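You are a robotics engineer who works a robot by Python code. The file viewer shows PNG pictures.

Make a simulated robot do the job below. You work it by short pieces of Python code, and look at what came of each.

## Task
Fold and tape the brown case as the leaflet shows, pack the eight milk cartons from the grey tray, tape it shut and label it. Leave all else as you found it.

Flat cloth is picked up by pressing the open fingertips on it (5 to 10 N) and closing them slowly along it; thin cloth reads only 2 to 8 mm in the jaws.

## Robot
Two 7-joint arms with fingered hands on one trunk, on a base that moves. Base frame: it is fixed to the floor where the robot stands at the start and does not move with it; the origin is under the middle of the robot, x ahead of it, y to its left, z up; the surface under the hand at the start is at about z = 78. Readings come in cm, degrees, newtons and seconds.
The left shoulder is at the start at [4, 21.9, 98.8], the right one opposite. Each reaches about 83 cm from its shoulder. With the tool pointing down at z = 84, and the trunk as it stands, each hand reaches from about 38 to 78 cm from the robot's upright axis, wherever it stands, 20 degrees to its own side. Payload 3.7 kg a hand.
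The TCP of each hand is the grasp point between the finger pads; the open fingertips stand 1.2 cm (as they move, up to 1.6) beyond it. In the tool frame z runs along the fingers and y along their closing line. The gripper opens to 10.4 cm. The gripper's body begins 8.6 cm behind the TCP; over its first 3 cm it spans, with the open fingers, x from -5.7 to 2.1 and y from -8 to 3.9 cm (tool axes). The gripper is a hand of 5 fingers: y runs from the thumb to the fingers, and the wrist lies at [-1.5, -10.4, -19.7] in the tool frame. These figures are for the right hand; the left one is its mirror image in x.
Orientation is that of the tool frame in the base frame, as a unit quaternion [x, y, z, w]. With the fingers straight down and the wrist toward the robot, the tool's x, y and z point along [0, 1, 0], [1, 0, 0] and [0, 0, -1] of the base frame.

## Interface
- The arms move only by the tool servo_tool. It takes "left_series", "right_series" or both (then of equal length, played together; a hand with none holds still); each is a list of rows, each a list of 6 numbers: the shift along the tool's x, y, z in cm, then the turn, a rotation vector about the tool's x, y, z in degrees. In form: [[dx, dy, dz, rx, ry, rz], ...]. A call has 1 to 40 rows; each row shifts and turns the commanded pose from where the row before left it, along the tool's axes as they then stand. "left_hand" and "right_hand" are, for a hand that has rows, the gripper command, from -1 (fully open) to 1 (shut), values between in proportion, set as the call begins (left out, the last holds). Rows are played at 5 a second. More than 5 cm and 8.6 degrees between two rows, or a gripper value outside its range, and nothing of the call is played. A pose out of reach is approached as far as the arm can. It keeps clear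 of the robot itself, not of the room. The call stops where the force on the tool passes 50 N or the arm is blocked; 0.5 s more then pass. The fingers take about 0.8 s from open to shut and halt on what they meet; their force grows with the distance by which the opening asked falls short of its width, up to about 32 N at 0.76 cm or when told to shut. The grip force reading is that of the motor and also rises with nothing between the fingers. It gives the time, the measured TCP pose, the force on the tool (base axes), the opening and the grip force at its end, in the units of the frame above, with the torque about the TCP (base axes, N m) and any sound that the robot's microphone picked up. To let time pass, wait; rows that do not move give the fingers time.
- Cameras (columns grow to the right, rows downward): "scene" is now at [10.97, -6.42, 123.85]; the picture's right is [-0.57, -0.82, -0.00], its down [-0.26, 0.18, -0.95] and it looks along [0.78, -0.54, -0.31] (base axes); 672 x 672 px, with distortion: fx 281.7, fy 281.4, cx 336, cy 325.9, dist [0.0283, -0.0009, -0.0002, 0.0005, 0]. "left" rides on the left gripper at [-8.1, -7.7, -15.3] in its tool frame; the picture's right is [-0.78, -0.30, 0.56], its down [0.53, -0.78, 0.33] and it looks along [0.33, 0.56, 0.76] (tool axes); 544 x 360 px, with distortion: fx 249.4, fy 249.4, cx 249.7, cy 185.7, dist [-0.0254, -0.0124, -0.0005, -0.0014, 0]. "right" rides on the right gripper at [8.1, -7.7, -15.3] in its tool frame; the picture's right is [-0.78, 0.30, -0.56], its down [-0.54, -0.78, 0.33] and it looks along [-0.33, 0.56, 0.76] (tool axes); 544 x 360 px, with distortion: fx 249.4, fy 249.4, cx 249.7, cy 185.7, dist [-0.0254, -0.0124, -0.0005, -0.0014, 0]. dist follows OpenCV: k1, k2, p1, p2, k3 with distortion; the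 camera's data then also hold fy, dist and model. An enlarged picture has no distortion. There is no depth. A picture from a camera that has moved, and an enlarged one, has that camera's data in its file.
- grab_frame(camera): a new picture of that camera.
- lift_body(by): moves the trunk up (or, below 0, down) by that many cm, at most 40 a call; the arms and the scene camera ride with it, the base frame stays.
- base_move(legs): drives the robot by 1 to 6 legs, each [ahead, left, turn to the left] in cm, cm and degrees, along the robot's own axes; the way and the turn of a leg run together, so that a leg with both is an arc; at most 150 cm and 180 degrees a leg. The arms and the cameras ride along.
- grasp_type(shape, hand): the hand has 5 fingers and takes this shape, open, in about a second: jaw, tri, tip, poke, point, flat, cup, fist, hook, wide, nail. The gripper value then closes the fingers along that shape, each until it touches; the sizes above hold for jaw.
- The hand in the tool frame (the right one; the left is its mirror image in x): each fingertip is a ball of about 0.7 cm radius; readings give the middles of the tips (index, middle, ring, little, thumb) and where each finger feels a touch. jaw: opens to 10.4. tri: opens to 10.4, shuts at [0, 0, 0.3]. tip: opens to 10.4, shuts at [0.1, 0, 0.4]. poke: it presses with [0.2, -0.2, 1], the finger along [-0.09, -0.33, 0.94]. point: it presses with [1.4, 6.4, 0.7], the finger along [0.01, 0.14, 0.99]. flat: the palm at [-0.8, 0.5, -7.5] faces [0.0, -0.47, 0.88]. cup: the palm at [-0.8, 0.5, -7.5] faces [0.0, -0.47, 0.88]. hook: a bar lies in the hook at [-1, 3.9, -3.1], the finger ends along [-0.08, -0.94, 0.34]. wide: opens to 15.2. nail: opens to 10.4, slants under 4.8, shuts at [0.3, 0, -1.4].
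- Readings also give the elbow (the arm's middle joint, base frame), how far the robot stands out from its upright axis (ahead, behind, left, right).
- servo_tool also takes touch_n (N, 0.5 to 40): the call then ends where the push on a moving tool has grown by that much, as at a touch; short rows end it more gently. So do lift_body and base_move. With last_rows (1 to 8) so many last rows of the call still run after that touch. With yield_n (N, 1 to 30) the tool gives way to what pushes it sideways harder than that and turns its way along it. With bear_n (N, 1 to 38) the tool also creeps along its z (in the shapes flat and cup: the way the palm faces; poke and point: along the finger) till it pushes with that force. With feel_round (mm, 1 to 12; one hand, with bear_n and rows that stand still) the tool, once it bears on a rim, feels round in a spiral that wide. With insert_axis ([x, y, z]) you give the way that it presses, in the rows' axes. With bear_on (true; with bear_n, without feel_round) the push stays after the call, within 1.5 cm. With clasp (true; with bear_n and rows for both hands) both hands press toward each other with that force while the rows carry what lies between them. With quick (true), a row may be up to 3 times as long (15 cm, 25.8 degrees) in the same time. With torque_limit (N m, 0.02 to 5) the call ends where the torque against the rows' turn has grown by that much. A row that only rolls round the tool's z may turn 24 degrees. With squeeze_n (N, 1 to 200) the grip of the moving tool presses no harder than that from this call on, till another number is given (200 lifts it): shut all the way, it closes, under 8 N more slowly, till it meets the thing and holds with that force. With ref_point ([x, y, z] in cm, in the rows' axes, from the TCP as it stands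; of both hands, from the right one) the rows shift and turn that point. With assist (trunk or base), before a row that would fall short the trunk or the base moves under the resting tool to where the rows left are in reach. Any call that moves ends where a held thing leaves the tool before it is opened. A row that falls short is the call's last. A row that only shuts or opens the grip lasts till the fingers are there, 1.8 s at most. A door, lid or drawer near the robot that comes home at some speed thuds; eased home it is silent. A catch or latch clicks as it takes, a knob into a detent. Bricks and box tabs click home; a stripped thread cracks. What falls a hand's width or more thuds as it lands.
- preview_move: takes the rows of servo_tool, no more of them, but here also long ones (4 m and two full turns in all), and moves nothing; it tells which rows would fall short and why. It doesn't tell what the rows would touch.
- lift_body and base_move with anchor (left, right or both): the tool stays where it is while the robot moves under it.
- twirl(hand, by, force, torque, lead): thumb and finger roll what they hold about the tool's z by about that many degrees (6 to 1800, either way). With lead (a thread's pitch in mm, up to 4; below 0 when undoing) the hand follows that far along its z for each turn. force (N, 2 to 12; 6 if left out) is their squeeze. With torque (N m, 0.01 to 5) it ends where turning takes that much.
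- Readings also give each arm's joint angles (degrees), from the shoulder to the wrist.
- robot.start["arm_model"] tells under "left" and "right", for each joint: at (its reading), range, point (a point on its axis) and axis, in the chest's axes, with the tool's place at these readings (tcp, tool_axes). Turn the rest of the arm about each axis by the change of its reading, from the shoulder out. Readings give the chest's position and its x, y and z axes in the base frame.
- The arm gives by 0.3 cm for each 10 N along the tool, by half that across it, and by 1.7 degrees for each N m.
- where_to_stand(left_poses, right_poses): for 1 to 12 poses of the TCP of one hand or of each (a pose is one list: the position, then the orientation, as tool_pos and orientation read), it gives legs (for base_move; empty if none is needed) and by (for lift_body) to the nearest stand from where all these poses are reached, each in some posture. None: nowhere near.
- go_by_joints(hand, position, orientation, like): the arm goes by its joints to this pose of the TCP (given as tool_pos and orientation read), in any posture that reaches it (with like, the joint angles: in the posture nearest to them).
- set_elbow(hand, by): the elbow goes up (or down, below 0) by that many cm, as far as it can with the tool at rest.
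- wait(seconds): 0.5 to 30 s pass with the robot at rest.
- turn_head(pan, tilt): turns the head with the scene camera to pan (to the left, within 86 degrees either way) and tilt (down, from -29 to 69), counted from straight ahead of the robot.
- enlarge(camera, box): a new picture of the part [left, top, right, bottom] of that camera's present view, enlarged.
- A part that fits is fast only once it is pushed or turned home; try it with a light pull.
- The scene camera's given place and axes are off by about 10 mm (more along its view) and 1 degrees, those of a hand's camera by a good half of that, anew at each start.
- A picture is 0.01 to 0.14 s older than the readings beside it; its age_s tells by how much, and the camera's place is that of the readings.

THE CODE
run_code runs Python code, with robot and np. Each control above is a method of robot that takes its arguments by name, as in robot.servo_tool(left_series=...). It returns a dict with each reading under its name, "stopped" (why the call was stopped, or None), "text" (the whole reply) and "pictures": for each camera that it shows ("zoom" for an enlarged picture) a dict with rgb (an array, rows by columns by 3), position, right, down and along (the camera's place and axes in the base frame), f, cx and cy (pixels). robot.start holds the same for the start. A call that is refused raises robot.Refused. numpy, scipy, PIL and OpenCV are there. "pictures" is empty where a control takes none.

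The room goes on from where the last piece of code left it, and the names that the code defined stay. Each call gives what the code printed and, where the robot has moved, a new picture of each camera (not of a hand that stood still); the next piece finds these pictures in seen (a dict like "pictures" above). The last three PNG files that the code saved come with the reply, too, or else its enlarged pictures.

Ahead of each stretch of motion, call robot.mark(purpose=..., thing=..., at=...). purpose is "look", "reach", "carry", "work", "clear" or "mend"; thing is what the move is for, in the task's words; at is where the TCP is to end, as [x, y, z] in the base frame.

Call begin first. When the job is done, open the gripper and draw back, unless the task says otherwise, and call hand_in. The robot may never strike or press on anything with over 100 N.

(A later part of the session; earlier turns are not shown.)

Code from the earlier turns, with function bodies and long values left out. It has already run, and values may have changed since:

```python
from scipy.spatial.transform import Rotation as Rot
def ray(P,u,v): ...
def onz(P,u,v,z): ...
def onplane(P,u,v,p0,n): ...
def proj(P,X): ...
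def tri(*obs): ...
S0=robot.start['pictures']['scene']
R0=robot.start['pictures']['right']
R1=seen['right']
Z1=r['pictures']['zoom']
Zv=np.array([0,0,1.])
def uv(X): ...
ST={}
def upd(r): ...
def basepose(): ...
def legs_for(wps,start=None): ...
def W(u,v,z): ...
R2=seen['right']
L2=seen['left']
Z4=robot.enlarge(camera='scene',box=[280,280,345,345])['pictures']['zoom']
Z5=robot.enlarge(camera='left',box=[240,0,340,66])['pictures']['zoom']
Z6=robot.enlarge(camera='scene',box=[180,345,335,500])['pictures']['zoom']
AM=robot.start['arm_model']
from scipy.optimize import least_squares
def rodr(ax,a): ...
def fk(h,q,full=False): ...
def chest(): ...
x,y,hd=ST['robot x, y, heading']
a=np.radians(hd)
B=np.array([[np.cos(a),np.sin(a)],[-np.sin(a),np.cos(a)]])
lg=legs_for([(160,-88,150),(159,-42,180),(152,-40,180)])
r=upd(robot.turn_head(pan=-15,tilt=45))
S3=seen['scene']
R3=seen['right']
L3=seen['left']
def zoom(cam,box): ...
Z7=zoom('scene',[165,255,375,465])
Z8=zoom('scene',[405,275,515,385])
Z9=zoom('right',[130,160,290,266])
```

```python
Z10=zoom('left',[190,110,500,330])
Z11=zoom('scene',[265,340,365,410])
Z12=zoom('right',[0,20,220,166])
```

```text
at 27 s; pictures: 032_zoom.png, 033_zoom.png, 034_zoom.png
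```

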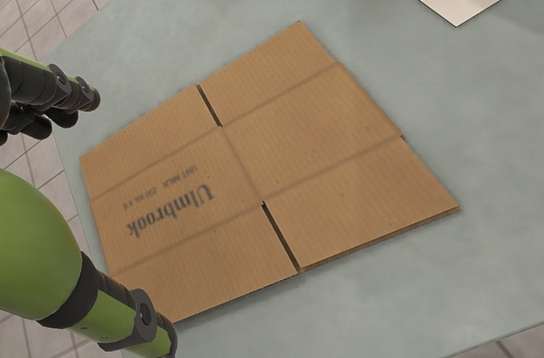

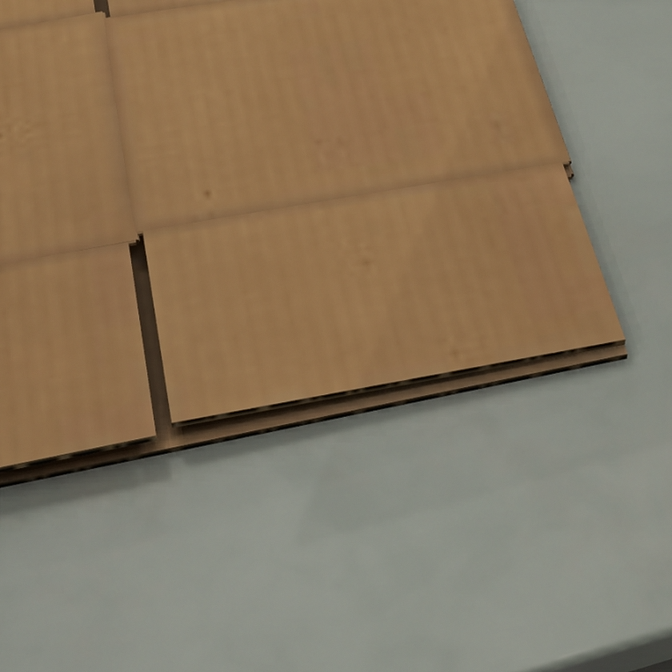

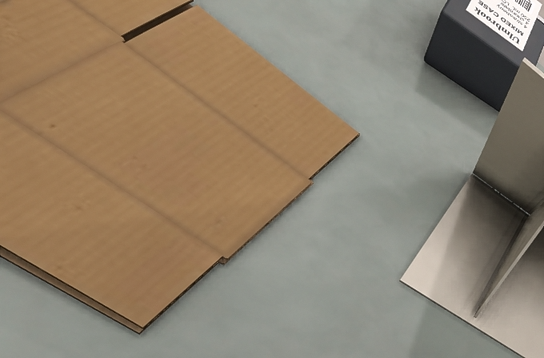

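```python
CAL={'scene':np.zeros(6),'left':np.zeros(6),'right':np.zeros(6)}
def corr(P,cam,c=None):
    c=CAL[cam] if c is None else c
    M=np.array([P['right'],P['down'],P['along']],float).T
    M2=M@Rot.from_rotvec(np.radians(c[:3])).as_matrix()
    Q=dict(P);Q['position']=np.array(P['position'])+M@c[3:];Q['right'],Q['down'],Q['along']=M2.T;return Q
s,l,rr='scene','left','right'
OBS={
'A':[(Z1,s,128,484),(Z7,s,531,148),(Z10,l,300,20),(Z12,rr,359,134),(Z6,s,248,68)],
'B':[(Z1,s,636,305),(Z7,s,85,209),(Z10,l,79,158),(Z6,s,27,557),(L2,l,263,283),(R1,rr,302,333)],
'C':[(Z1,s,30,260),(Z7,s,616,387),(Z10,l,458,206),(Z12,rr,143,328),(Z6,s,609,61),(Z11,s,624,341),(R2,rr,164,41)],
'D':[(Z1,s,458,140),(Z7,s,38,504),(Z6,s,609,538),(L2,l,408,252),(R2,rr,4,110)],
'sl1':[(Z7,s,400,426),(Z10,l,300,268),(Z11,s,172,422),(Z6,s,606,200)],
'sl2':[(Z7,s,362,168),(Z10,l,201,83),(Z6,s,183,211),(Z1,s,352,400)],
'bC':[(Z7,s,590,301),(Z10,l,402,134),(Z12,rr,224,258),(Z11,s,570,162),(Z1,s,50,319),(Z6,s,502,61)],
'hub':[(Z4,s,345,284),(Z5,l,292,73),(Z8,s,396,346),(Z9,rr,284,204)],
'roller':[(Z4,s,279,417),(Z5,l,296,218),(Z8,s,127,357),(Z9,rr,136,73)],
'leaf1':[(Z5,l,66,125),(Z8,s,545,131),(Z4,s,33,189)],
'leaf2':[(Z12,rr,400,280),(Z10,l,456,26),(S3,s,379.5,320.5),(R0,rr,248,80.5)],
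'leaf3':[(Z12,rr,473,175),(Z7,s,617,97),(R0,rr,181,106),(S0,s,312,433.5),(L3,l,403,74)],
}
KNOWN=[]
def BA():
    names=list(OBS);X0=np.array([tri(*[(corr(P,c),u,v) for P,c,u,v in OBS[n]])[0] for n in names])
    cams=['scene','left','right']
    def f(x):
        cal=dict(zip(cams,x[:18].reshape(3,6)));X=x[18:].reshape(-1,3);res=[]
        for n,Xi in list(zip(names,X)):
            for P,c,u,v in OBS[n]:
                Q=corr(P,c,cal[c]);sg=1.5 if P['f']>400 else 1.0
                res+=list((proj(Q,Xi)[0]-[u,v])/sg)
        for P,c,u,v,Xi,sg in KNOWN:
            res+=list((proj(corr(P,c,cal[c]),Xi)[0]-[u,v])/sg)
        res+=list(cal['scene']/[.7,.7,.7,.7,.7,1.2])+list(cal['left']/[.45,.45,.45,.4,.4,.7])+list(cal['right']/[.45,.45,.45,.4,.4,.7])
        return np.array(res)
    so=least_squares(f,np.r_[np.concatenate([CAL[c] for c in cams]),X0.ravel()],loss='soft_l1')
    for i,c in enumerate(cams): CAL[c]=so.x[6*i:6*i+6]
    X=dict(zip(names,so.x[18:].reshape(-1,3)))
    for n in names: print(n,uv(X[n]),[float(round(np.linalg.norm(proj(corr(P,c),X[n])[0]-[u,v]),1)) for P,c,u,v in OBS[n]])
    for P,c,u,v,Xi,sg in KNOWN: print('known',proj(corr(P,c),Xi)[0]-[u,v])
    print(CAL);return X
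XP=BA()
def tool(h,st=None):
    st=ST if st is None else st
    return np.array(st[h+'_tool_pos'],float),Rot.from_quat(st[h+'_orientation']).as_matrix()
p,R=tool('left');print(proj(corr(Z7,s),p+R@np.array(ST['left_fingertips'][4])))
```

```text
A [ 75.24 -17.51  78.75] [1.2, 0.8, 0.5, 0.8, 0.4]
B [ 72.72 -60.66  79.36] [0.4, 0.7, 0.2, 0.3, 0.5, 0.2]
C [105.44 -18.98  78.72] [1.0, 0.5, 0.4, 1.9, 0.5, 0.7, 1.6]
D [103.64 -62.18  79.41] [0.5, 0.3, 2.3, 1.6, 2.7]
sl1 [104.56 -36.26  79.41] [0.3, 0.1, 0.0, 0.3]
sl2 [ 74.36 -34.75  79.33] [0.9, 2.5, 0.6, 0.9]
bC [ 96.43 -18.18  78.72] [0.9, 0.5, 2.0, 0.2, 0.8, 0.1]
hub [103.53  13.38  83.72] [1.2, 0.6, 0.6, 0.9]
roller [100.61   1.68  83.58] [1.0, 1.8, 1.1, 0.5]
leaf1 [87.65 36.14 78.2 ] [0.4, 0.7, 0.6]
leaf2 [88.18 -5.68 78.18] [1.0, 0.6, 1.2, 0.7]
leaf3 [69.39 -5.9  78.34] [0.6, 1.3, 0.5, 0.7, 0.6]
{'scene': array([-0.69,  0.38, -0.11, -0.27, -1.06,  0.14]), 'left': array([ 0.02,  0.11,  0.42,  0.15, -0.06,  0.94]), 'right': array([-0.18,  0.16,  0.55, -0.17,  0.49, -0.99])}
[[296.02  19.98]]
at 27 s; pictures: none, as the robot has not moved
```

```python
robot.mark(purpose='reach',thing='brown case, its two folded edges',at=list(W(89,-62,84)))
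r=upd(robot.grasp_type(shape='flat',hand='left'))
r=upd(robot.grasp_type(shape='flat',hand='right'))
print(r['text'])
```

```text
time: 28.9
left_tool_pos: [77.55, -76.21, 118.04]
left_orientation: [-0.531, 0.847, -0.001, -0.001]
left_wrist_force: [0.6, 0.8, 0.9]
left_torque: [-0.02, 0.02, 0.0]
left_finger_gap: 9.59
left_grip_force: 0.1
left_shape: flat
left_fingertips: [[-1.25, 9.58, -2.5], [1.08, 10.56, -1.94], [3.26, 9.75, -2.35], [5.31, 7.14, -3.18], [-4.12, 5.56, -4.69]]
left_joint angles: [108.9, 12.9, -79.7, 83.7, -108.3, 93.8, -111.5]
left_elbow: [82.85, -110.38, 129.5]
right_tool_pos: [107.86, -42.81, 114.47]
right_orientation: [-0.531, 0.847, -0.001, 0.0]
right_wrist_force: [-0.1, 1.1, -0.4]
right_torque: [0.01, 0.01, 0.0]
right_finger_gap: 9.57
right_grip_force: 0.1
right_shape: flat
right_fingertips: [[1.07, 9.37, -2.12], [-1.02, 10.06, -1.42], [-3.15, 9.17, -1.85], [-5.32, 7.29, -3.19], [4.65, 5.26, -4.52]]
right_joint angles: [37.0, 77.3, 4.1, 109.3, 79.3, -97.9, 18.1]
right_elbow: [139.45, -48.65, 114.66]
trunk travel left (down, up): [-42.5, 4.6]
robot x, y, heading: [124.97, -100.58, 154.4]
stands out: [65.0, 32.6, 33.5, 59.9]
chest position: [124.88, -100.15, 118.78]
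chest axes: [[-0.9001, 0.4356, -0.002], [-0.4356, -0.9001, 0.002], [-0.0009, 0.0027, 1.0]]
head pan, tilt: [-15.0, 45.0]
at 29 s; pictures: scene, right, left
```

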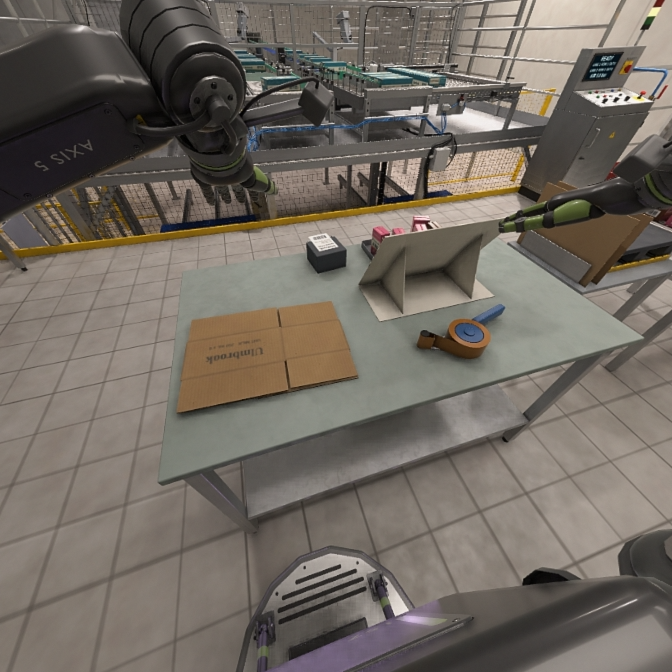

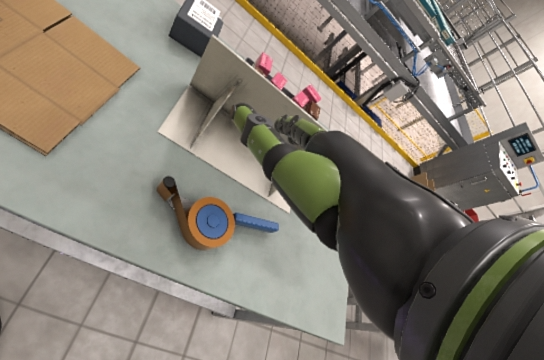

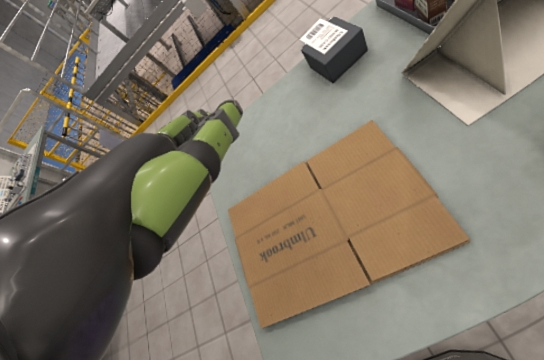

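```python
from scipy.spatial.transform import Slerp
def unit(v): v=np.array(v,float); return v/np.linalg.norm(v)
def rot(ax,deg): return rodr(unit(ax),np.radians(deg))
def ang(Ra,Rb): return np.degrees(np.linalg.norm(Rot.from_matrix(Ra.T@Rb).as_rotvec()))
def lerp(A,B,t):
    rv=Rot.from_matrix(A[1].T@B[1]).as_rotvec()
    return (A[0]+(B[0]-A[0])*t,A[1]@Rot.from_rotvec(rv*t).as_matrix())
def rows_of(start,poses):
    out=[];p,R=start
    for q,Q in poses:
        out.append([float(x) for x in np.r_[R.T@(q-p),np.degrees(Rot.from_matrix(R.T@Q).as_rotvec())]]);p,R=q,Q
    return out
def resample(paths,step=3.5,dstep=7.5,smooth=0,nmin=1):
    # paths: dict hand -> list of poses (equal length, first = start); synchronous in the index
    hs=list(paths);n=len(paths[hs[0]]);M=24
    dense={h:[paths[h][0]]+[lerp(paths[h][i],paths[h][i+1],(k+1)/M) for i in range(n-1) for k in range(M)] for h in hs}
    N=len(dense[hs[0]])
    if smooth>0:
        for h in hs:
            P=np.array([d[0] for d in dense[h]]);Q=np.array([Rot.from_matrix(d[1]).as_quat() for d in dense[h]])
            for i in range(1,N):
                if Q[i]@Q[i-1]<0: Q[i]*=-1
            w=int(smooth*M);P2=P.copy();Q2=Q.copy()
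            for i in range(N):
                k=min(w,i,N-1-i);P2[i]=P[i-k:i+k+1].mean(0);Q2[i]=Q[i-k:i+k+1].mean(0)
            dense[h]=[(a,Rot.from_quat(b).as_matrix()) for a,b in zip(P2,Q2)]
    c=np.r_[0,np.cumsum([max(max(np.linalg.norm(dense[h][i+1][0]-dense[h][i][0])/step,ang(dense[h][i][1],dense[h][i+1][1])/dstep) for h in hs)+1e-9 for i in range(N-1)])]
    K=max(nmin,int(np.ceil(c[-1]-1e-3)));out={h:[] for h in hs}
    for k in range(1,K+1):
        x=np.interp(c[-1]*k/K,c,np.arange(N));i=min(int(x),N-2)
        for h in hs: out[h].append(lerp(dense[h][i],dense[h][i+1],x-i))
    return out
CMD={}
def cur(h): return CMD[h] if h in CMD else tool(h)
def show(r,hs=('left','right')):
    print('stopped:',r['stopped'],'t',r['time'])
    for h in hs:
        if h+'_tool_pos' not in r: continue
        F=np.array(r[h+'_wrist_force']);print(h,'uv',uv(r[h+'_tool_pos']),'F',uv(F),'T',uv(r[h+'_torque']),'gap',r[h+'_finger_gap'],'grip',r[h+'_grip_force'],'q',r[h+'_joint angles'])
    known=('tool_pos','orientation','wrist_force','torque','finger_gap','grip_force','shape','fingertips','joint angles','elbow','time:','trunk travel','robot x','stands out','chest ','head pan')
    for ln in r['text'].split('\n'):
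        if not any(k in ln.split(':')[0]+':' for k in known): print('  |',ln)
def plan(left=None,right=None,step=3.5,dstep=7.5,smooth=0,hold=0,nmin=1):
    paths={h:[cur(h)]+list(w) for h,w in (('left',left),('right',right)) if w is not None}
    ps=resample(paths,step,dstep,smooth,nmin)
    return {h:ps[h]+[ps[h][-1]]*hold for h in ps}
def preview(**k):
    ps=plan(**k);n=len(next(iter(ps.values())));idx=np.unique(np.round(np.linspace(0,n-1,min(n,40))).astype(int))
    r=robot.preview_move(**{h+'_series':rows_of(cur(h),[ps[h][i] for i in idx]) for h in ps});print(n,'rows;',r['text']);return r
def move(left=None,right=None,step=3.5,dstep=7.5,smooth=0,hold=0,nmin=1,quiet=False,**kw):
    ps=plan(left,right,step,dstep,smooth,hold,nmin);n=len(next(iter(ps.values())))
    for i in range(0,n,40):
        r=upd(robot.servo_tool(**{h+'_series':rows_of(cur(h),ps[h][i:i+40]) for h in ps},**kw))
        for h in ps:
            if r['stopped'] or 'bear_n' in kw or 'yield_n' in kw: CMD.pop(h,None)
            else: CMD[h]=ps[h][i:i+40][-1]
        if r['stopped']: break
    if not quiet:
        show(r,list(ps))
        for h in ps: print('  ',h,n,'rows; off target',uv(tool(h)[0]-ps[h][-1][0]),round(ang(tool(h)[1],ps[h][-1][1]),2))
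    return r
def drive(wps,**kw):
    r=upd(robot.base_move(legs=legs_for(wps),**kw));CMD.clear();print('drive',r['stopped'],basepose());return r
def lift(by,**kw):
    r=upd(robot.lift_body(by=by,**kw));CMD.clear();print('lift',r['stopped'],r['chest position']);return r
aT=unit([0,.88,.47]);nT=unit([0,-.47,.88])
def flatR(a,n):
    a=unit(a);n=unit(n-a*(np.array(n)@a));return np.array([np.cross(a,n),a,n]).T@np.array([[1,0,0],aT,nT])
def at(point,R,ref): return (np.array(point,float)-R@np.array(ref,float),R)
def mir(h,v): v=np.array(v,float); return v*[-1,1,1] if h=='left' else v
S3c=corr(S3,'scene')
print('table end',uv(onz(corr(Z7,s),56,55,78)),uv(onz(corr(Z7,s),25,350,78)),uv(onz(S3c,159,482,78)),'far edge',uv(onz(corr(Z7,s),400,592,78)))
print('leaflet top',uv(tri((S3c,386,238),(corr(R3,rr),213,35),(corr(S0,s),303,312))[0]))
Rn=corr(seen['right'],rr)
print('handle end',uv(tri((corr(Z8,s),594,188),(corr(Z4,s),187,156),(corr(Z5,l),144,37))[0]))
robot.mark(purpose='reach',thing='brown case, its two folded edges',at=list(W(89,-62,84)))
drive([(151,-33,180)]);lift(-8)
print(ST['right_fingertips'])
```

```text
table end [ 43.3  -65.91  78.  ] [ 87.58 -65.1   78.  ] [117.29 -64.55  78.  ] far edge [116.56 -38.53  78.  ]
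leaflet top [ 84.35  -5.75 104.42]
handle end [96.   30.56 82.38]
drive None [151.2 -33.4 179.9]
lift None [123.59, -92.61, 110.72]
[[1.21, 9.61, -2.49], [-1.16, 10.6, -1.91], [-3.23, 9.7, -2.4], [-5.37, 7.4, -3.33], [4.1, 5.6, -4.76]]
at 32 s; pictures: scene, right, left
```

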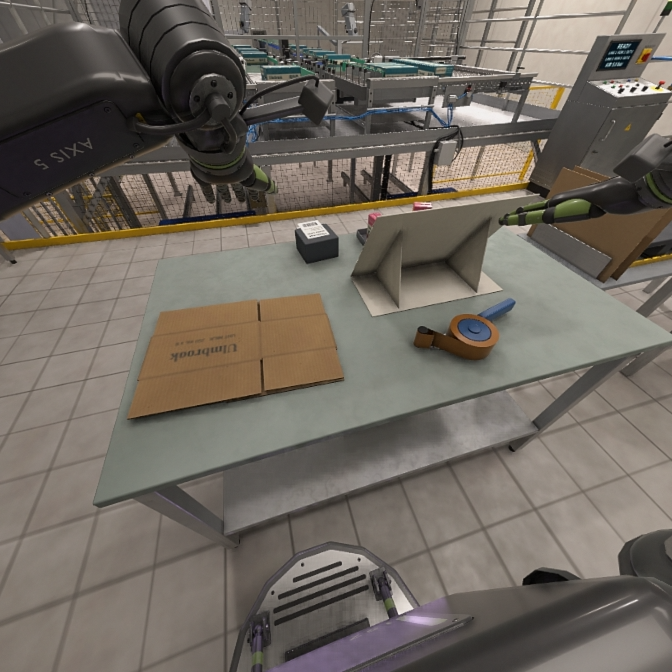

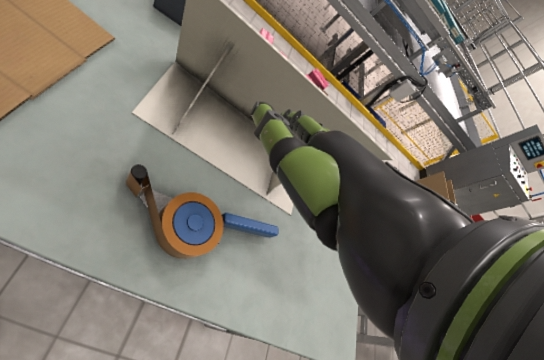

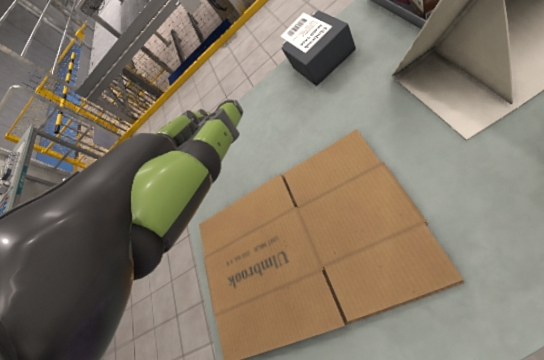

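```python
S4=seen['scene'];R4=seen['right'];L4=seen['left']
e=unit((XP['C']-XP['D']+XP['A']-XP['B'])*[1,1,0]); f=np.cross(Zv,e)
print(uv(e),uv(f))
E0=(XP['A']+XP['C'])/2+0.3*e;E0[2]=78
def handR(h,lean,pitch,e=e):
    f=np.cross(Zv,e);sg=1 if h=='left' else -1
    a=-Zv*np.cos(np.radians(pitch))+f*np.sin(np.radians(pitch));n=sg*e
    Q=rot(np.cross(n,Zv),lean)
    return flatR(Q@a,Q@n)
TIPS=np.array([-2.2,10.15,-2.15])
PADL=mir('left',TIPS-3.2*aT+0.8*nT)
def rp(s_,z,lean=0,pitch=22.7): return at(E0+e*s_+Zv*z,handR('right',lean,pitch),TIPS)
def lp(s_,z,lean=0,pitch=22.7): return at(E0+e*s_+Zv*z,handR('left',lean,pitch),PADL)
SH=5.3
Lw=[lp(-46,20,0),lp(-43.9-SH-1,6,0)]
Rw=[rp(5,20,0),rp(2.2,3.0,0)]
for w in (Lw,Rw): print([uv(p[0]) for p in w])
r=preview(left=Lw,right=Rw,smooth=.5)
def ik(h,pose,q0,c=None,w=0.02):
    c,C=chest() if c is None else c
    p=C.T@(pose[0]-c);R=C.T@pose[1];rg=AM[h]['rg'];q0=np.clip(np.array(q0,float),rg[:,0]+.1,rg[:,1]-.1)
    def fn(q):
        a,B=fk(h,q);return np.r_[a-p,np.degrees(Rot.from_matrix(R.T@B).as_rotvec())*.5,w*(q-q0)*.3, 0.02*np.maximum(0,np.abs(q-rg.mean(1))-(rg[:,1]-rg[:,0])/2+15)]
    so=least_squares(fn,q0,bounds=(rg[:,0],rg[:,1]));return so.x,np.linalg.norm(so.fun[:6])
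def track(h,poses,q=None,c=None,every=4):
    q=ST[h+'_joint angles'] if q is None else q;worst=0
    for i,P in enumerate(poses):
        q,er=ik(h,P,q,c);worst=max(worst,er)
        if every and (i%every==0 or i==len(poses)-1):
            cc,C=chest() if c is None else c
            print(h,i,np.round(q),round(er,2),'elbow',uv(cc+C@fk(h,q,True)[2][3]).round())
    return q,worst
ps=plan(left=Lw,right=Rw,smooth=.5)
for h in ps: track(h,ps[h])
```

```text
[ 0.05  1.   -0.  ] [-1.    0.05  0.  ]
[array([ 88.15, -58.01, 103.22]), array([ 87.94, -62.2 ,  89.22])]
[array([ 91.3 , -19.67, 106.17]), array([ 91.16, -22.47,  89.17])]
17 rows; every row is in reach
left fingertips at the last pose, as now bent (base frame): [[47.6, -97.3, 82.8], [49.0, -98.0, 80.9], [51.1, -99.2, 80.9], [54.0, -100.4, 82.4], [46.8, -97.0, 88.2]]
right fingertips at the last pose, as now bent (base frame): [[73.1, -50.8, 83.1], [74.6, -51.6, 81.2], [76.7, -52.7, 81.3], [79.1, -54.3, 82.7], [72.3, -50.3, 88.4]]
left 0 [ 107.   16.  -79.   83. -107.   93. -109.] 0.0 elbow [117. -62. 120.]
left 4 [ 101.   29.  -74.   81. -101.   91.  -98.] 0.0 elbow [119. -68. 117.]
left 8 [ 93.  39. -69.  76. -94.  87. -89.] 0.0 elbow [121. -73. 113.]
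left 12 [ 83.  46. -65.  66. -85.  80. -84.] 0.0 elbow [124. -77. 109.]
left 16 [ 72.  48. -64.  58. -82.  71. -94.] 0.0 elbow [125. -77. 104.]
right 0 [  50.   73.   -9.  108.   77. -101.   27.] 0.01 elbow [139.  19. 106.]
right 4 [  76.   63.  -40.  100.   80. -101.   62.] 0.0 elbow [132.  17. 108.]
right 8 [ 79.  50. -45.  92.  80. -99.  94.] 0.0 elbow [126.  12. 108.]
right 12 [ 73.  38. -47.  87.  76. -89. 124.] 0.0 elbow [122.   7. 104.]
right 16 [ 59.  35. -51.  87.  68. -74. 127.] 0.0 elbow [123.   6.  98.]
at 32 s; pictures: scene
```

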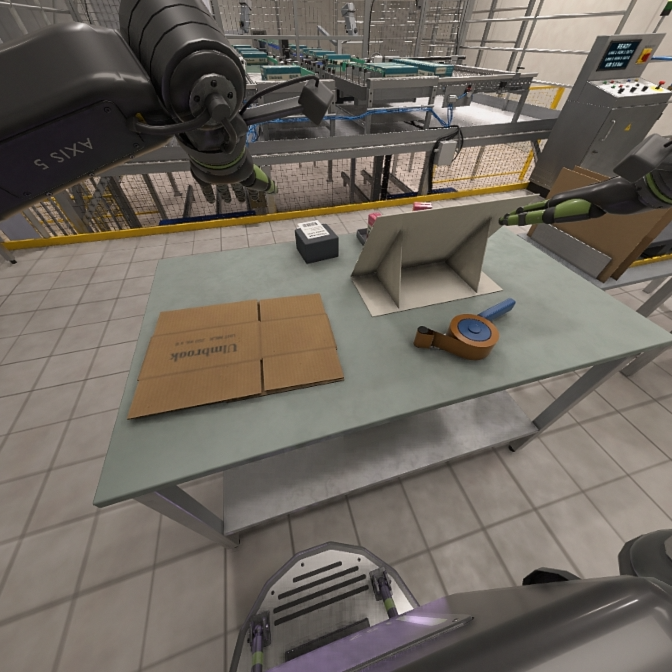

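```python
def parts(h,P):
    p,R=P;return dict(cam=p+R@mir(h,[8.1,-7.7,-15.3]),wrist=p+R@mir(h,[-1.5,-10.4,-19.7]),palm=p+R@mir(h,[-.8,.5,-7.5]))
def tips(h):
    p,R=tool(h);return np.array([p+R@np.array(t) for t in ST[h+'_fingertips']])
robot.mark(purpose='reach',thing='brown case, its two folded edges',at=list(Rw[-1][0]))
r=move(left=Lw,right=Rw,smooth=.5)
for h in('left','right'): print(np.array([uv(t) for t in tips(h)]))
```

```text
stopped: None t 36.8
left uv [ 88.13 -62.15  89.02] F [ 0.13 -0.05  0.8 ] T [-0.   -0.01  0.  ] gap 9.59 grip 0.0 q [70.8, 48.7, -63.2, 60.8, -83.1, 70.4, -92.5]
right uv [ 91.11 -22.31  89.33] F [-0.01 -0.22  0.1 ] T [-0.01 -0.02  0.01] gap 9.57 grip 0.1 q [55.0, 31.9, -42.3, 87.5, 63.4, -79.3, 124.7]
  | left joints allow a turn about the tool's z of: [60.0, -30.0]
  | right joints allow a turn about the tool's z of: [80.0, -80.0]
   left 17 rows; off target [ 0.19  0.05 -0.2 ] 0.25
   right 17 rows; off target [-0.06  0.16  0.16] 0.35
[[ 83.82 -68.68  82.82]
 [ 85.43 -68.76  80.92]
 [ 87.82 -68.95  80.87]
 [ 91.01 -68.7   82.42]
 [ 82.96 -68.66  88.16]]
[[ 87.52 -15.43  83.01]
 [ 89.26 -15.58  81.04]
 [ 91.57 -15.69  81.19]
 [ 94.46 -16.42  82.74]
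 [ 86.64 -15.24  88.38]]
at 37 s; pictures: scene, right, left
```

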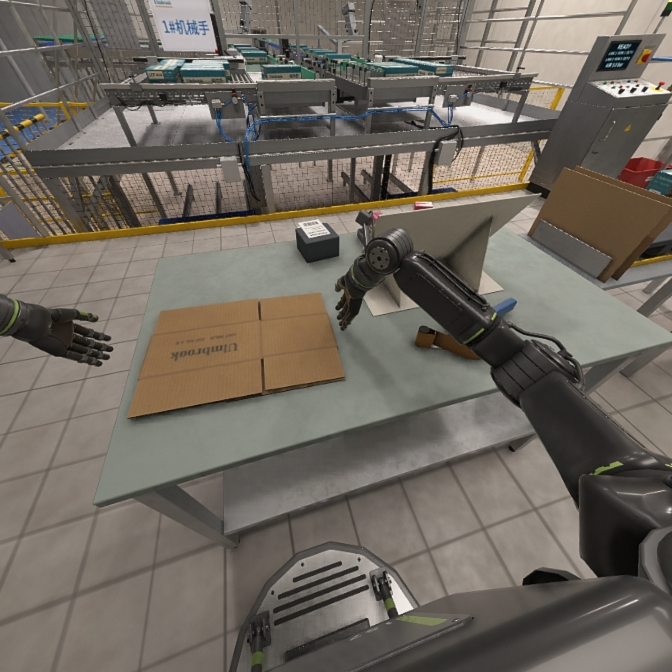

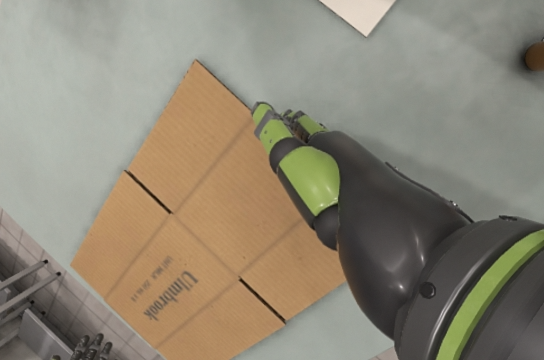

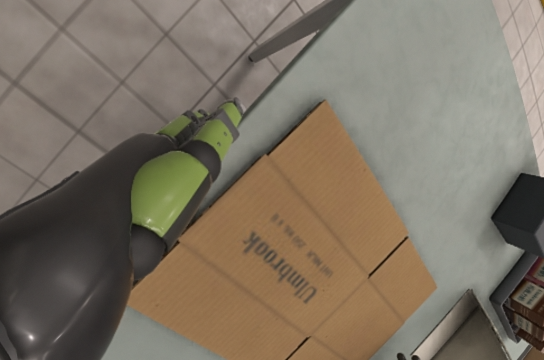

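```python
S5=seen['scene'];R5=seen['right'];L5=seen['left']
print(uv(onz(corr(L5,l),325,101,79.3)),uv(onz(corr(R5,rr),196,59,78.7)))
print('table end',uv(onz(corr(L5,l),250,110,78)),uv(onz(corr(L5,l),350,5,78)))
r=move(left=[lp(-43.9-SH-0.3,1.0)],right=[rp(1.8,1.4)],step=2.5,quiet=True)
r=move(right=[rp(1.7,0.2)],step=0.25,touch_n=2.5)
for h in('left','right'): print(np.array([uv(t) for t in tips(h)]))
```

```text
[ 72.77 -60.42  79.3 ] [ 74.75 -17.56  78.7 ]
table end [ 79.35 -65.5   78.  ] [ 63.38 -65.41  78.  ]
stopped: stopped in row 5 (right hand): the force on the tool changed by as much as was asked; the commanded pose now lies on the row's line, as far along as the tool got t 39.5
right uv [ 91.24 -22.84  87.01] F [-0.06 -0.36 -0.1 ] T [0.06 0.04 0.03] gap 9.57 grip 0.0 q [52.8, 31.1, -43.1, 86.8, 61.6, -76.9, 124.3]
  | right_touch: [-, [-1.38, 11.41, -1.84], -, -, -]
  | right joints allow a turn about the tool's z of: [80.0, -80.0]
  | stopped in row 5 (right hand): the force on the tool changed by as much as was asked; the commanded pose now lies on the row's line, as far along as the tool got
   right 5 rows; off target [0.1  0.13 0.64] 0.31
[[ 83.81 -67.82  77.71]
 [ 85.43 -67.88  75.81]
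 [ 87.81 -68.07  75.76]
 [ 91.   -67.35  77.4 ]
 [ 82.95 -67.81  83.05]]
[[ 87.67 -15.94  80.71]
 [ 89.29 -16.14  78.8 ]
 [ 91.71 -16.2   78.89]
 [ 94.71 -16.58  80.25]
 [ 86.79 -15.76  86.08]]
at 39 s; pictures: scene, right, left
```

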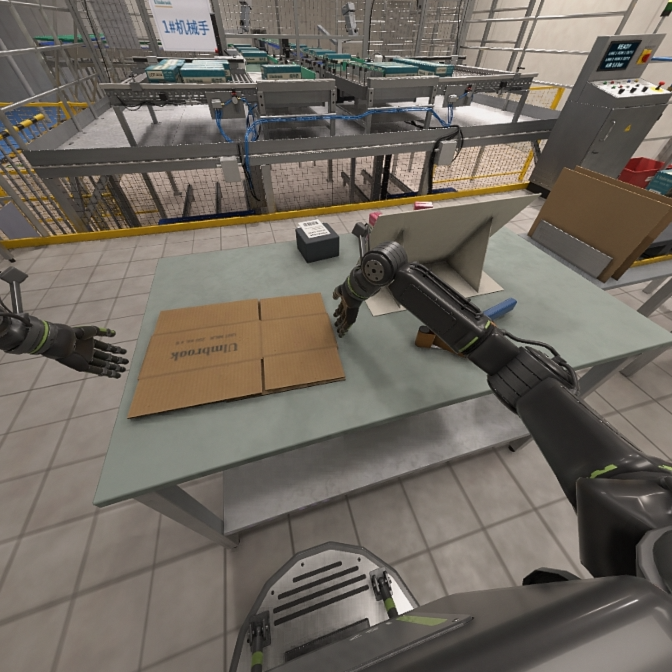

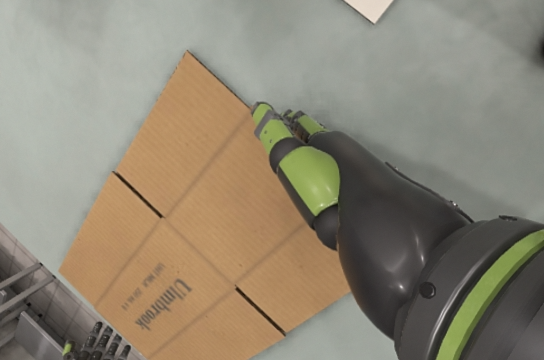

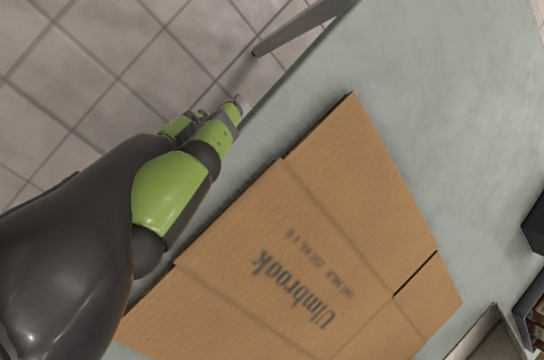

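```python
def refpt(h,ref):
    p,R=tool(h);return p+R@np.array(ref)
def sz(X): d=np.array(X)-E0; return np.array([d@e,d@f,d[2]])
print(sz(refpt('right',TIPS)),sz(refpt('left',PADL)))
robot.mark(purpose='work',thing='brown case: open it into a tube',at=list(rp(-5,0.85)[0]))
r=move(right=[rp(-5.6,0.82)],step=0.6,touch_n=4)
print(sz(refpt('right',TIPS)),sz(refpt('left',PADL)));show(r,['left'])
Z=zoom('scene',[70,260,370,440])
```

```text
[ 1.8  -0.12  0.81] [-49.29  -0.12   0.7 ]
stopped: stopped in row 13 (right hand): the force on the tool changed by as much as was asked; the commanded pose now lies on the row's line, as far along as the tool got t 43.1
right uv [ 90.77 -29.95  86.93] F [-0.29  1.84  2.1 ] T [0.18 0.04 0.02] gap 9.57 grip 0.1 q [55.0, 22.2, -46.7, 84.5, 54.9, -77.6, 130.0]
  | left_touch: [-, -, -, [5.3, 5.93, -3.76], -]
  | right_touch: [-, [-1.24, 11.04, -1.63], -, -, -]
  | right joints allow a turn about the tool's z of: [80.0, -180.0]
  | stopped in row 13 (right hand): the force on the tool changed by as much as was asked; the commanded pose now lies on the row's line, as far along as the tool got
   right 13 rows; off target [-0.01  0.31 -0.06] 0.75
[-5.21  0.1   0.84] [-49.49  -0.1    0.81]
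stopped: stopped in row 13 (right hand): the force on the tool changed by as much as was asked; the commanded pose now lies on the row's line, as far along as the tool got t 43.1
left uv [ 88.08 -61.48  84.02] F [-0.5  -0.12  0.  ] T [-0.06 -0.01 -0.03] gap 9.59 grip 0.1 q [66.1, 46.7, -63.6, 58.7, -83.4, 65.6, -95.2]
  | left_touch: [-, -, -, [5.3, 5.93, -3.76], -]
  | right_touch: [-, [-1.24, 11.04, -1.63], -, -, -]
  | right joints allow a turn about the tool's z of: [80.0, -180.0]
  | stopped in row 13 (right hand): the force on the tool changed by as much as was asked; the commanded pose now lies on the row's line, as far along as the tool got
at 43 s; pictures: scene, right, 049_zoom.png
```

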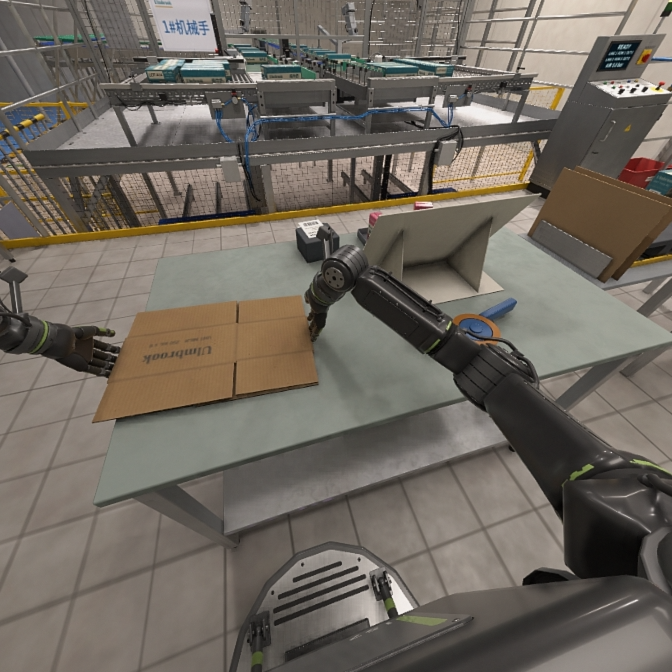

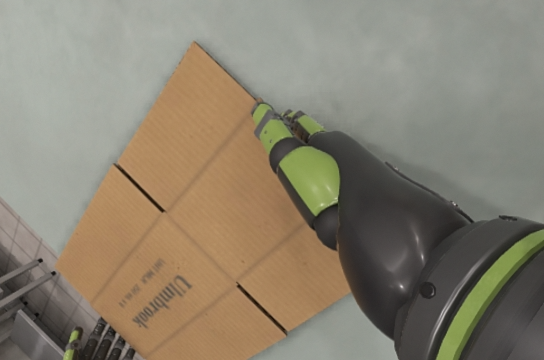

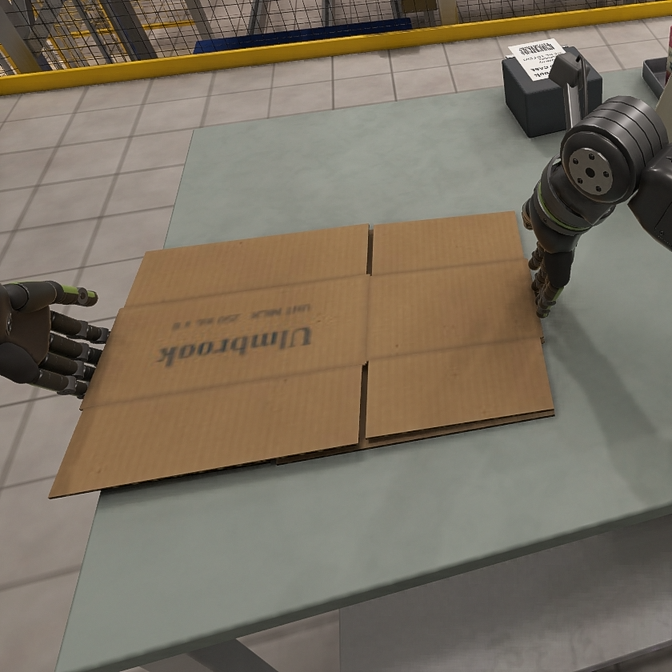

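```python
SR=-5.9;Lb,Wb=25.85,17.75
def lfold(th,pre=0.5,up=0.0,lean=None):
    t=np.radians(th);x=-(Lb+Wb*np.cos(t));z=Wb*np.sin(t);D=np.hypot(x,z);psi=np.arctan2(z,-x)+np.radians(up)
    lean=-0.45*np.degrees(psi) if lean is None else lean
    return lp(SR-(D-pre)*np.cos(psi),0.3+(D-pre)*np.sin(psi),lean)
r=move(left=[lfold(2,0.5),lfold(8,0.6),lfold(15,0.6),lfold(22,0.6),lfold(30,0.6)],step=1.0,hold=3,touch_n=20)
show(r,['right']);print(sz(refpt('right',TIPS)),sz(refpt('left',PADL)))
Z=zoom('scene',[50,220,370,440])
```

```text
stopped: None t 47.6
left uv [ 88.25 -58.69  91.37] F [-0.94 -9.01  1.3 ] T [-0.47  0.    0.09] gap 0.02 grip 0.1 q [75.5, 47.7, -66.3, 69.7, -91.4, 72.4, -80.5]
  | left_mean force: [-4.17, -7.76, 1.17]
  | left_touch: [[-1.19, 8.75, -2.89], -, -, [5.39, 6.33, -4.36], -]
  | right_mean force: [3.49, 6.59, 2.96]
  | right_touch: [-, [-1.22, 10.56, -1.64], [-3.38, 9.84, -1.98], -, -]
  | left joints allow a turn about the tool's z of: [70.0, -40.0]
   left 12 rows; off target [ 0.1  -0.62 -0.32] 1.27
stopped: None t 47.6
right uv [ 90.68 -29.41  86.87] F [0.   7.92 4.1 ] T [ 0.85  0.04 -0.08] gap 9.57 grip 0.0 q [55.4, 22.4, -46.9, 84.3, 54.7, -78.5, 130.1]
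  | left_mean force: [-4.17, -7.76, 1.17]
  | left_touch: [[-1.19, 8.75, -2.89], -, -, [5.39, 6.33, -4.36], -]
  | right_mean force: [3.49, 6.59, 2.96]
  | right_touch: [-, [-1.22, 10.56, -1.64], [-3.38, 9.84, -1.98], -, -]
  | left joints allow a turn about the tool's z of: [70.0, -40.0]
[-4.5   0.11  0.91] [-47.23  -0.17   8.85]
at 48 s; pictures: scene, right, left, 052_zoom.png
```

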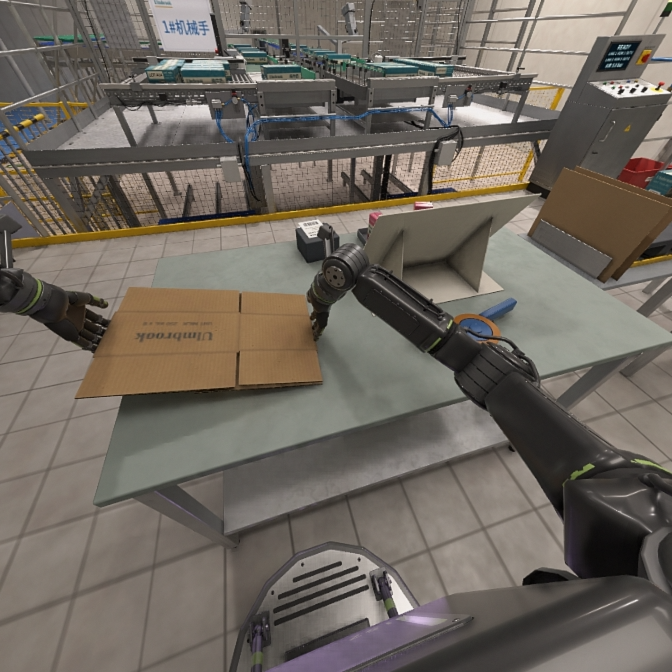

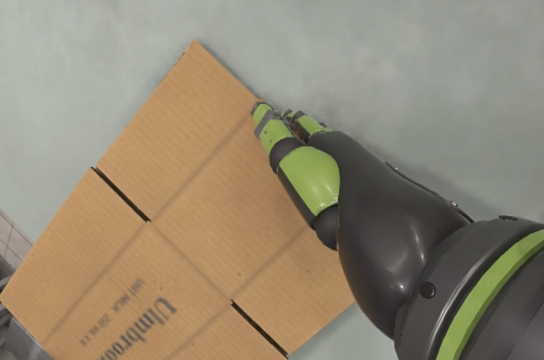

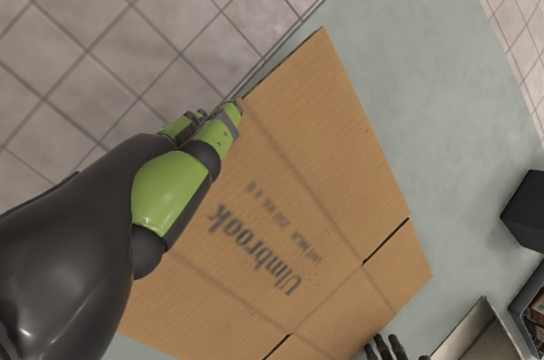

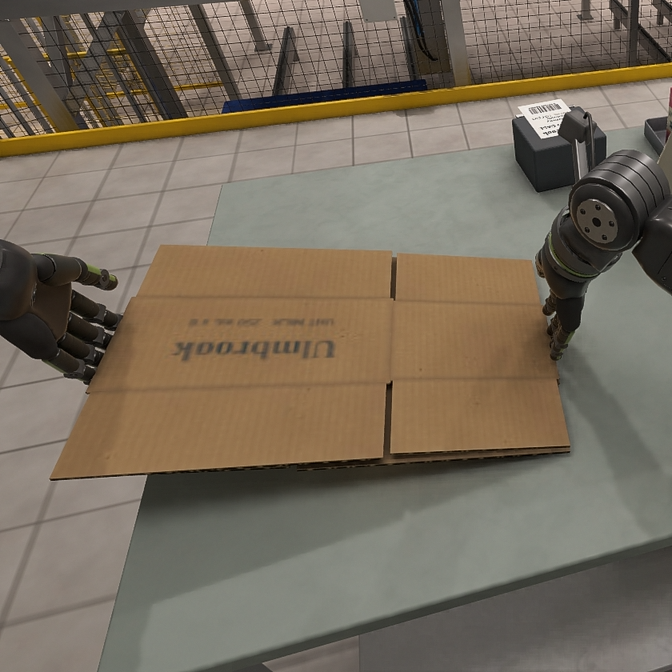

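```python
print(ST['right_fingertips'],ST['left_fingertips'])
print(np.array([sz(t) for t in tips('right')]))
def touches(h):
    p,R=tool(h);return [None if t is None or isinstance(t,str) else p+R@np.array(t) for t in r.get(h+'_touch',[])]
print(r['right_touch'])
for h in('left','right'): print([None if t is None else sz(t) for t in touches(h)])
Z=zoom('scene',[270,290,350,370]);Z=zoom('scene',[170,350,330,420])
```

```text
[[1.21, 9.61, -2.49], [-1.0, 10.68, -2.01], [-3.21, 9.78, -2.43], [-5.42, 7.31, -3.36], [4.1, 5.6, -4.76]] [[-1.2, 9.7, -2.53], [0.98, 10.57, -1.96], [3.19, 9.76, -2.33], [5.43, 7.56, -3.58], [-4.12, 5.56, -4.69]]
[[-4.51  3.01  2.81]
 [-4.37  1.42  0.88]
 [-4.44 -1.    0.94]
 [-4.84 -4.05  2.49]
 [-4.56  3.9   8.18]]
[None, [-1.22, 10.56, -1.64], [-3.38, 9.84, -1.98], None, None]
[array([-48.08,   3.58,   8.78]), None, None, array([-48.16,  -3.58,   8.83]), None]
[None, array([-4.75,  1.25,  0.72]), array([-4.79, -1.05,  0.62]), None, None]
at 48 s; pictures: 054_zoom.png, 055_zoom.png
```

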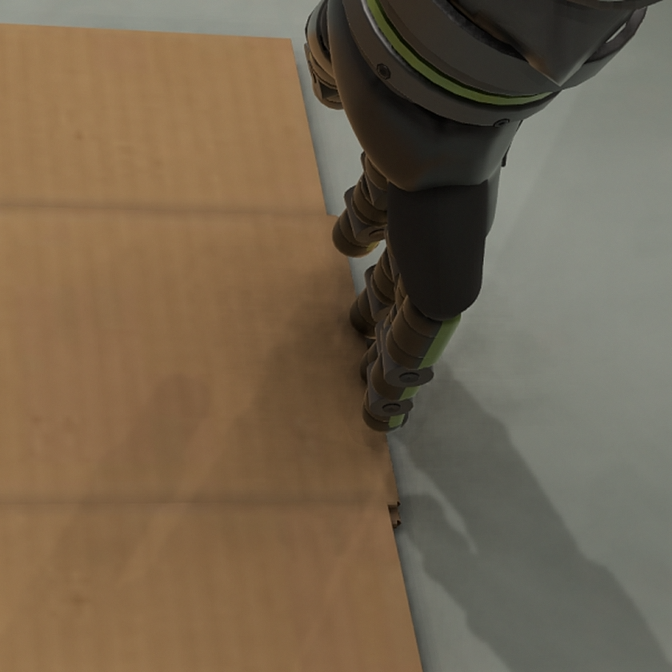

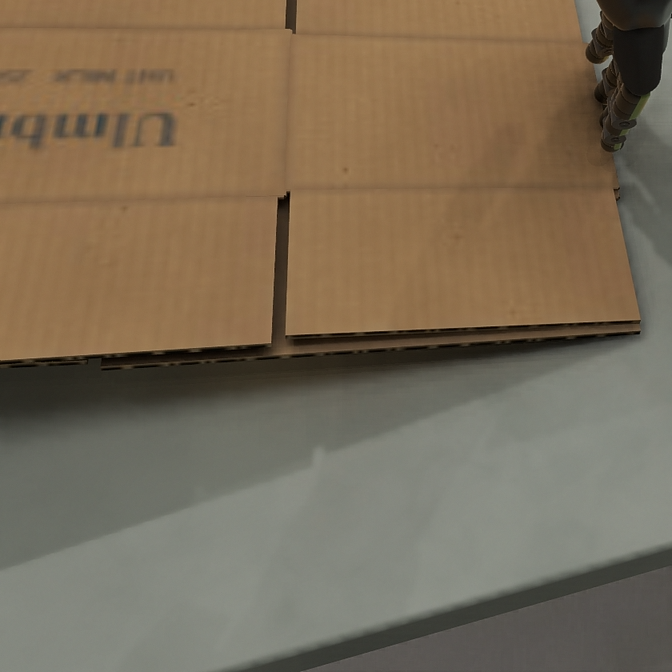

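```python
Zc=corr(Z,s)
def onf(P,u,v,f0): return sz(onplane(P,u,v,E0+f*f0,f))
P={k:onf(Zc,u,v,f0) for k,(u,v,f0) in dict(P1=(287,334,-15.1),P2=(640,320,-15.1),P3=(101,366,-15.48),P4=(640,331,-15.48),P5=(272,343,-15.48),P6=(87,360,-15.1)).items()}
for k in P: print(k,P[k])
def slope(a,b): return np.degrees(np.arctan2(a[2]-b[2],b[0]-a[0]))
print(slope(P['P1'],P['P2']),slope(P['P3'],P['P4']))
Zc=corr(Z11,s);print('before')
a,b,c_,d=[onf(Zc,*x) for x in [(172,422,-15.1),(624,341,-15.1),(0,485,-15.48),(627,354,-15.48)]];print(a,b,c_,d,slope(a,b),slope(c_,d))
Z=zoom('left',[230,0,340,110]);Z=zoom('scene',[60,280,150,400])
```

```text
P1 [-22.14 -15.1    5.06]
P2 [ -5.41 -15.1    0.8 ]
P3 [-30.16 -15.48   5.68]
P4 [ -5.49 -15.48   0.37]
P5 [-22.8  -15.48   5.1 ]
P6 [-30.77 -15.1    5.79]
14.28313981361728 12.12974825954981
before
[-17.59 -15.1    1.4 ] [ -0.3  -15.1    0.69] [-24.03 -15.48   0.16] [ -0.27 -15.48   0.35] 2.3386546880864443 -0.46155800608748676
at 48 s; pictures: 056_zoom.png, 057_zoom.png
```

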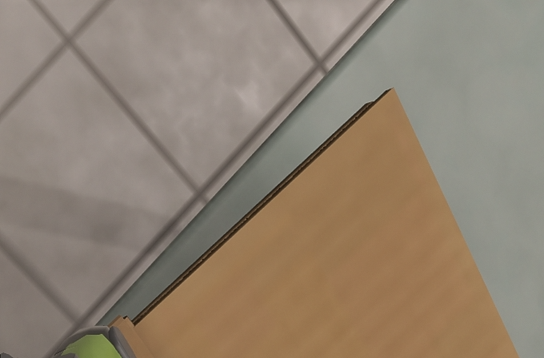

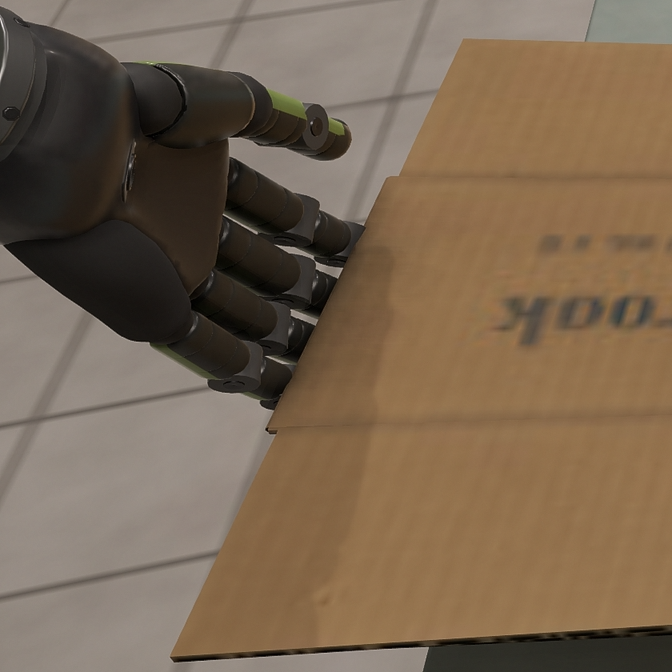

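```python
PADL=mir('left',TIPS-3.2*aT-0.05*nT)
def rp(s_,z,lean=0,pitch=22.7,f0=0): return at(E0+e*s_+f*f0+Zv*z,handR('right',lean,pitch),TIPS)
def lp(s_,z,lean=0,pitch=22.7,f0=0): return at(E0+e*s_+f*f0+Zv*z,handR('left',lean,pitch),PADL)
p,R=cur('left');print(sz(p+R@PADL),sz(refpt('left',PADL)))
def both(sr,f0,zl,lean,D):
    return lp(sr-0.3-np.sqrt(D*D-(zl-.6)**2),zl,lean,f0=f0),rp(sr,0.78,f0=f0)
ws=[both(-5.5,-1.5,7.5,6,43.4),both(-6.4,-5.0,4.0,22,43.5),both(-7.1,-8,1.1,35,43.7)]
Lw=[w[0] for w in ws];Rw=[w[1] for w in ws]
r=preview(left=Lw,right=Rw,step=1.5,dstep=4)
MID=np.array([-1.1,10.6,-1.93])
def downR(h,pitch,yaw=0,roll=0,e=e):
    f=np.cross(Zv,e);Q=rot(Zv,yaw);a=Q@(f*np.cos(np.radians(pitch))-Zv*np.sin(np.radians(pitch)));n=Q@(-f*np.sin(np.radians(pitch))-Zv*np.cos(np.radians(pitch)))
    return flatR(a,rot(a,roll)@n)
pinH=at(E0+e*(-7.4-13)+f*(-8-15.5-2.5)+Zv*3.5,downR('right',45),MID)
ps=plan(right=Rw+[rp(-5,7,f0=-12),pinH],smooth=.4);track('right',ps['right']);track('left',plan(left=Lw)['left'])
print({k:uv(v) for k,v in parts('right',pinH).items()})
```

```text
[-47.38   0.     9.13] [-48.08  -0.17   8.95]
11 rows; every row is in reach
left fingertips at the last pose, as now bent (base frame): [[54.9, -100.6, 77.9], [56.9, -100.3, 76.5], [59.0, -101.5, 76.5], [61.3, -103.6, 77.7], [52.7, -102.9, 82.4]]
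right fingertips at the last pose, as now bent (base frame): [[75.7, -63.2, 80.6], [77.2, -63.9, 78.6], [79.2, -65.0, 78.7], [81.8, -66.7, 80.3], [75.0, -62.6, 86.0]]
right 0 [ 52.  24. -47.  92.  54. -79. 135.] 0.0 elbow [123.   0.  94.]
right 4 [ 51.  29. -46. 116.  56. -92. 145.] 0.0 elbow [124.   3.  94.]
right 8 [  57.   25.  -58.  122.   56. -100.  133.] 0.0 elbow [122.   1.  96.]
right 12 [  70.   17.  -79.  124.   58. -101.  129.] 0.0 elbow [118.  -4. 101.]
right 16 [  81.   -2.  -97.  121.   63. -101.  125.] 0.0 elbow [116. -14. 106.]
left 0 [ 72.  49. -63.  67. -84.  71. -86.] 0.0 elbow [126. -78. 104.]
left 4 [  52.   55.  -49.   57.  -55.   73. -108.] 0.0 elbow [131. -80. 100.]
left 5 [  48.   55.  -46.   52.  -48.   77. -113.] 0.0 elbow [131. -80.  98.]
{'cam': array([128.45, -49.48,  99.61]), 'wrist': array([130.23, -39.96, 104.61]), 'palm': array([123.32, -40.32,  89.76])}
at 48 s; pictures: scene
```

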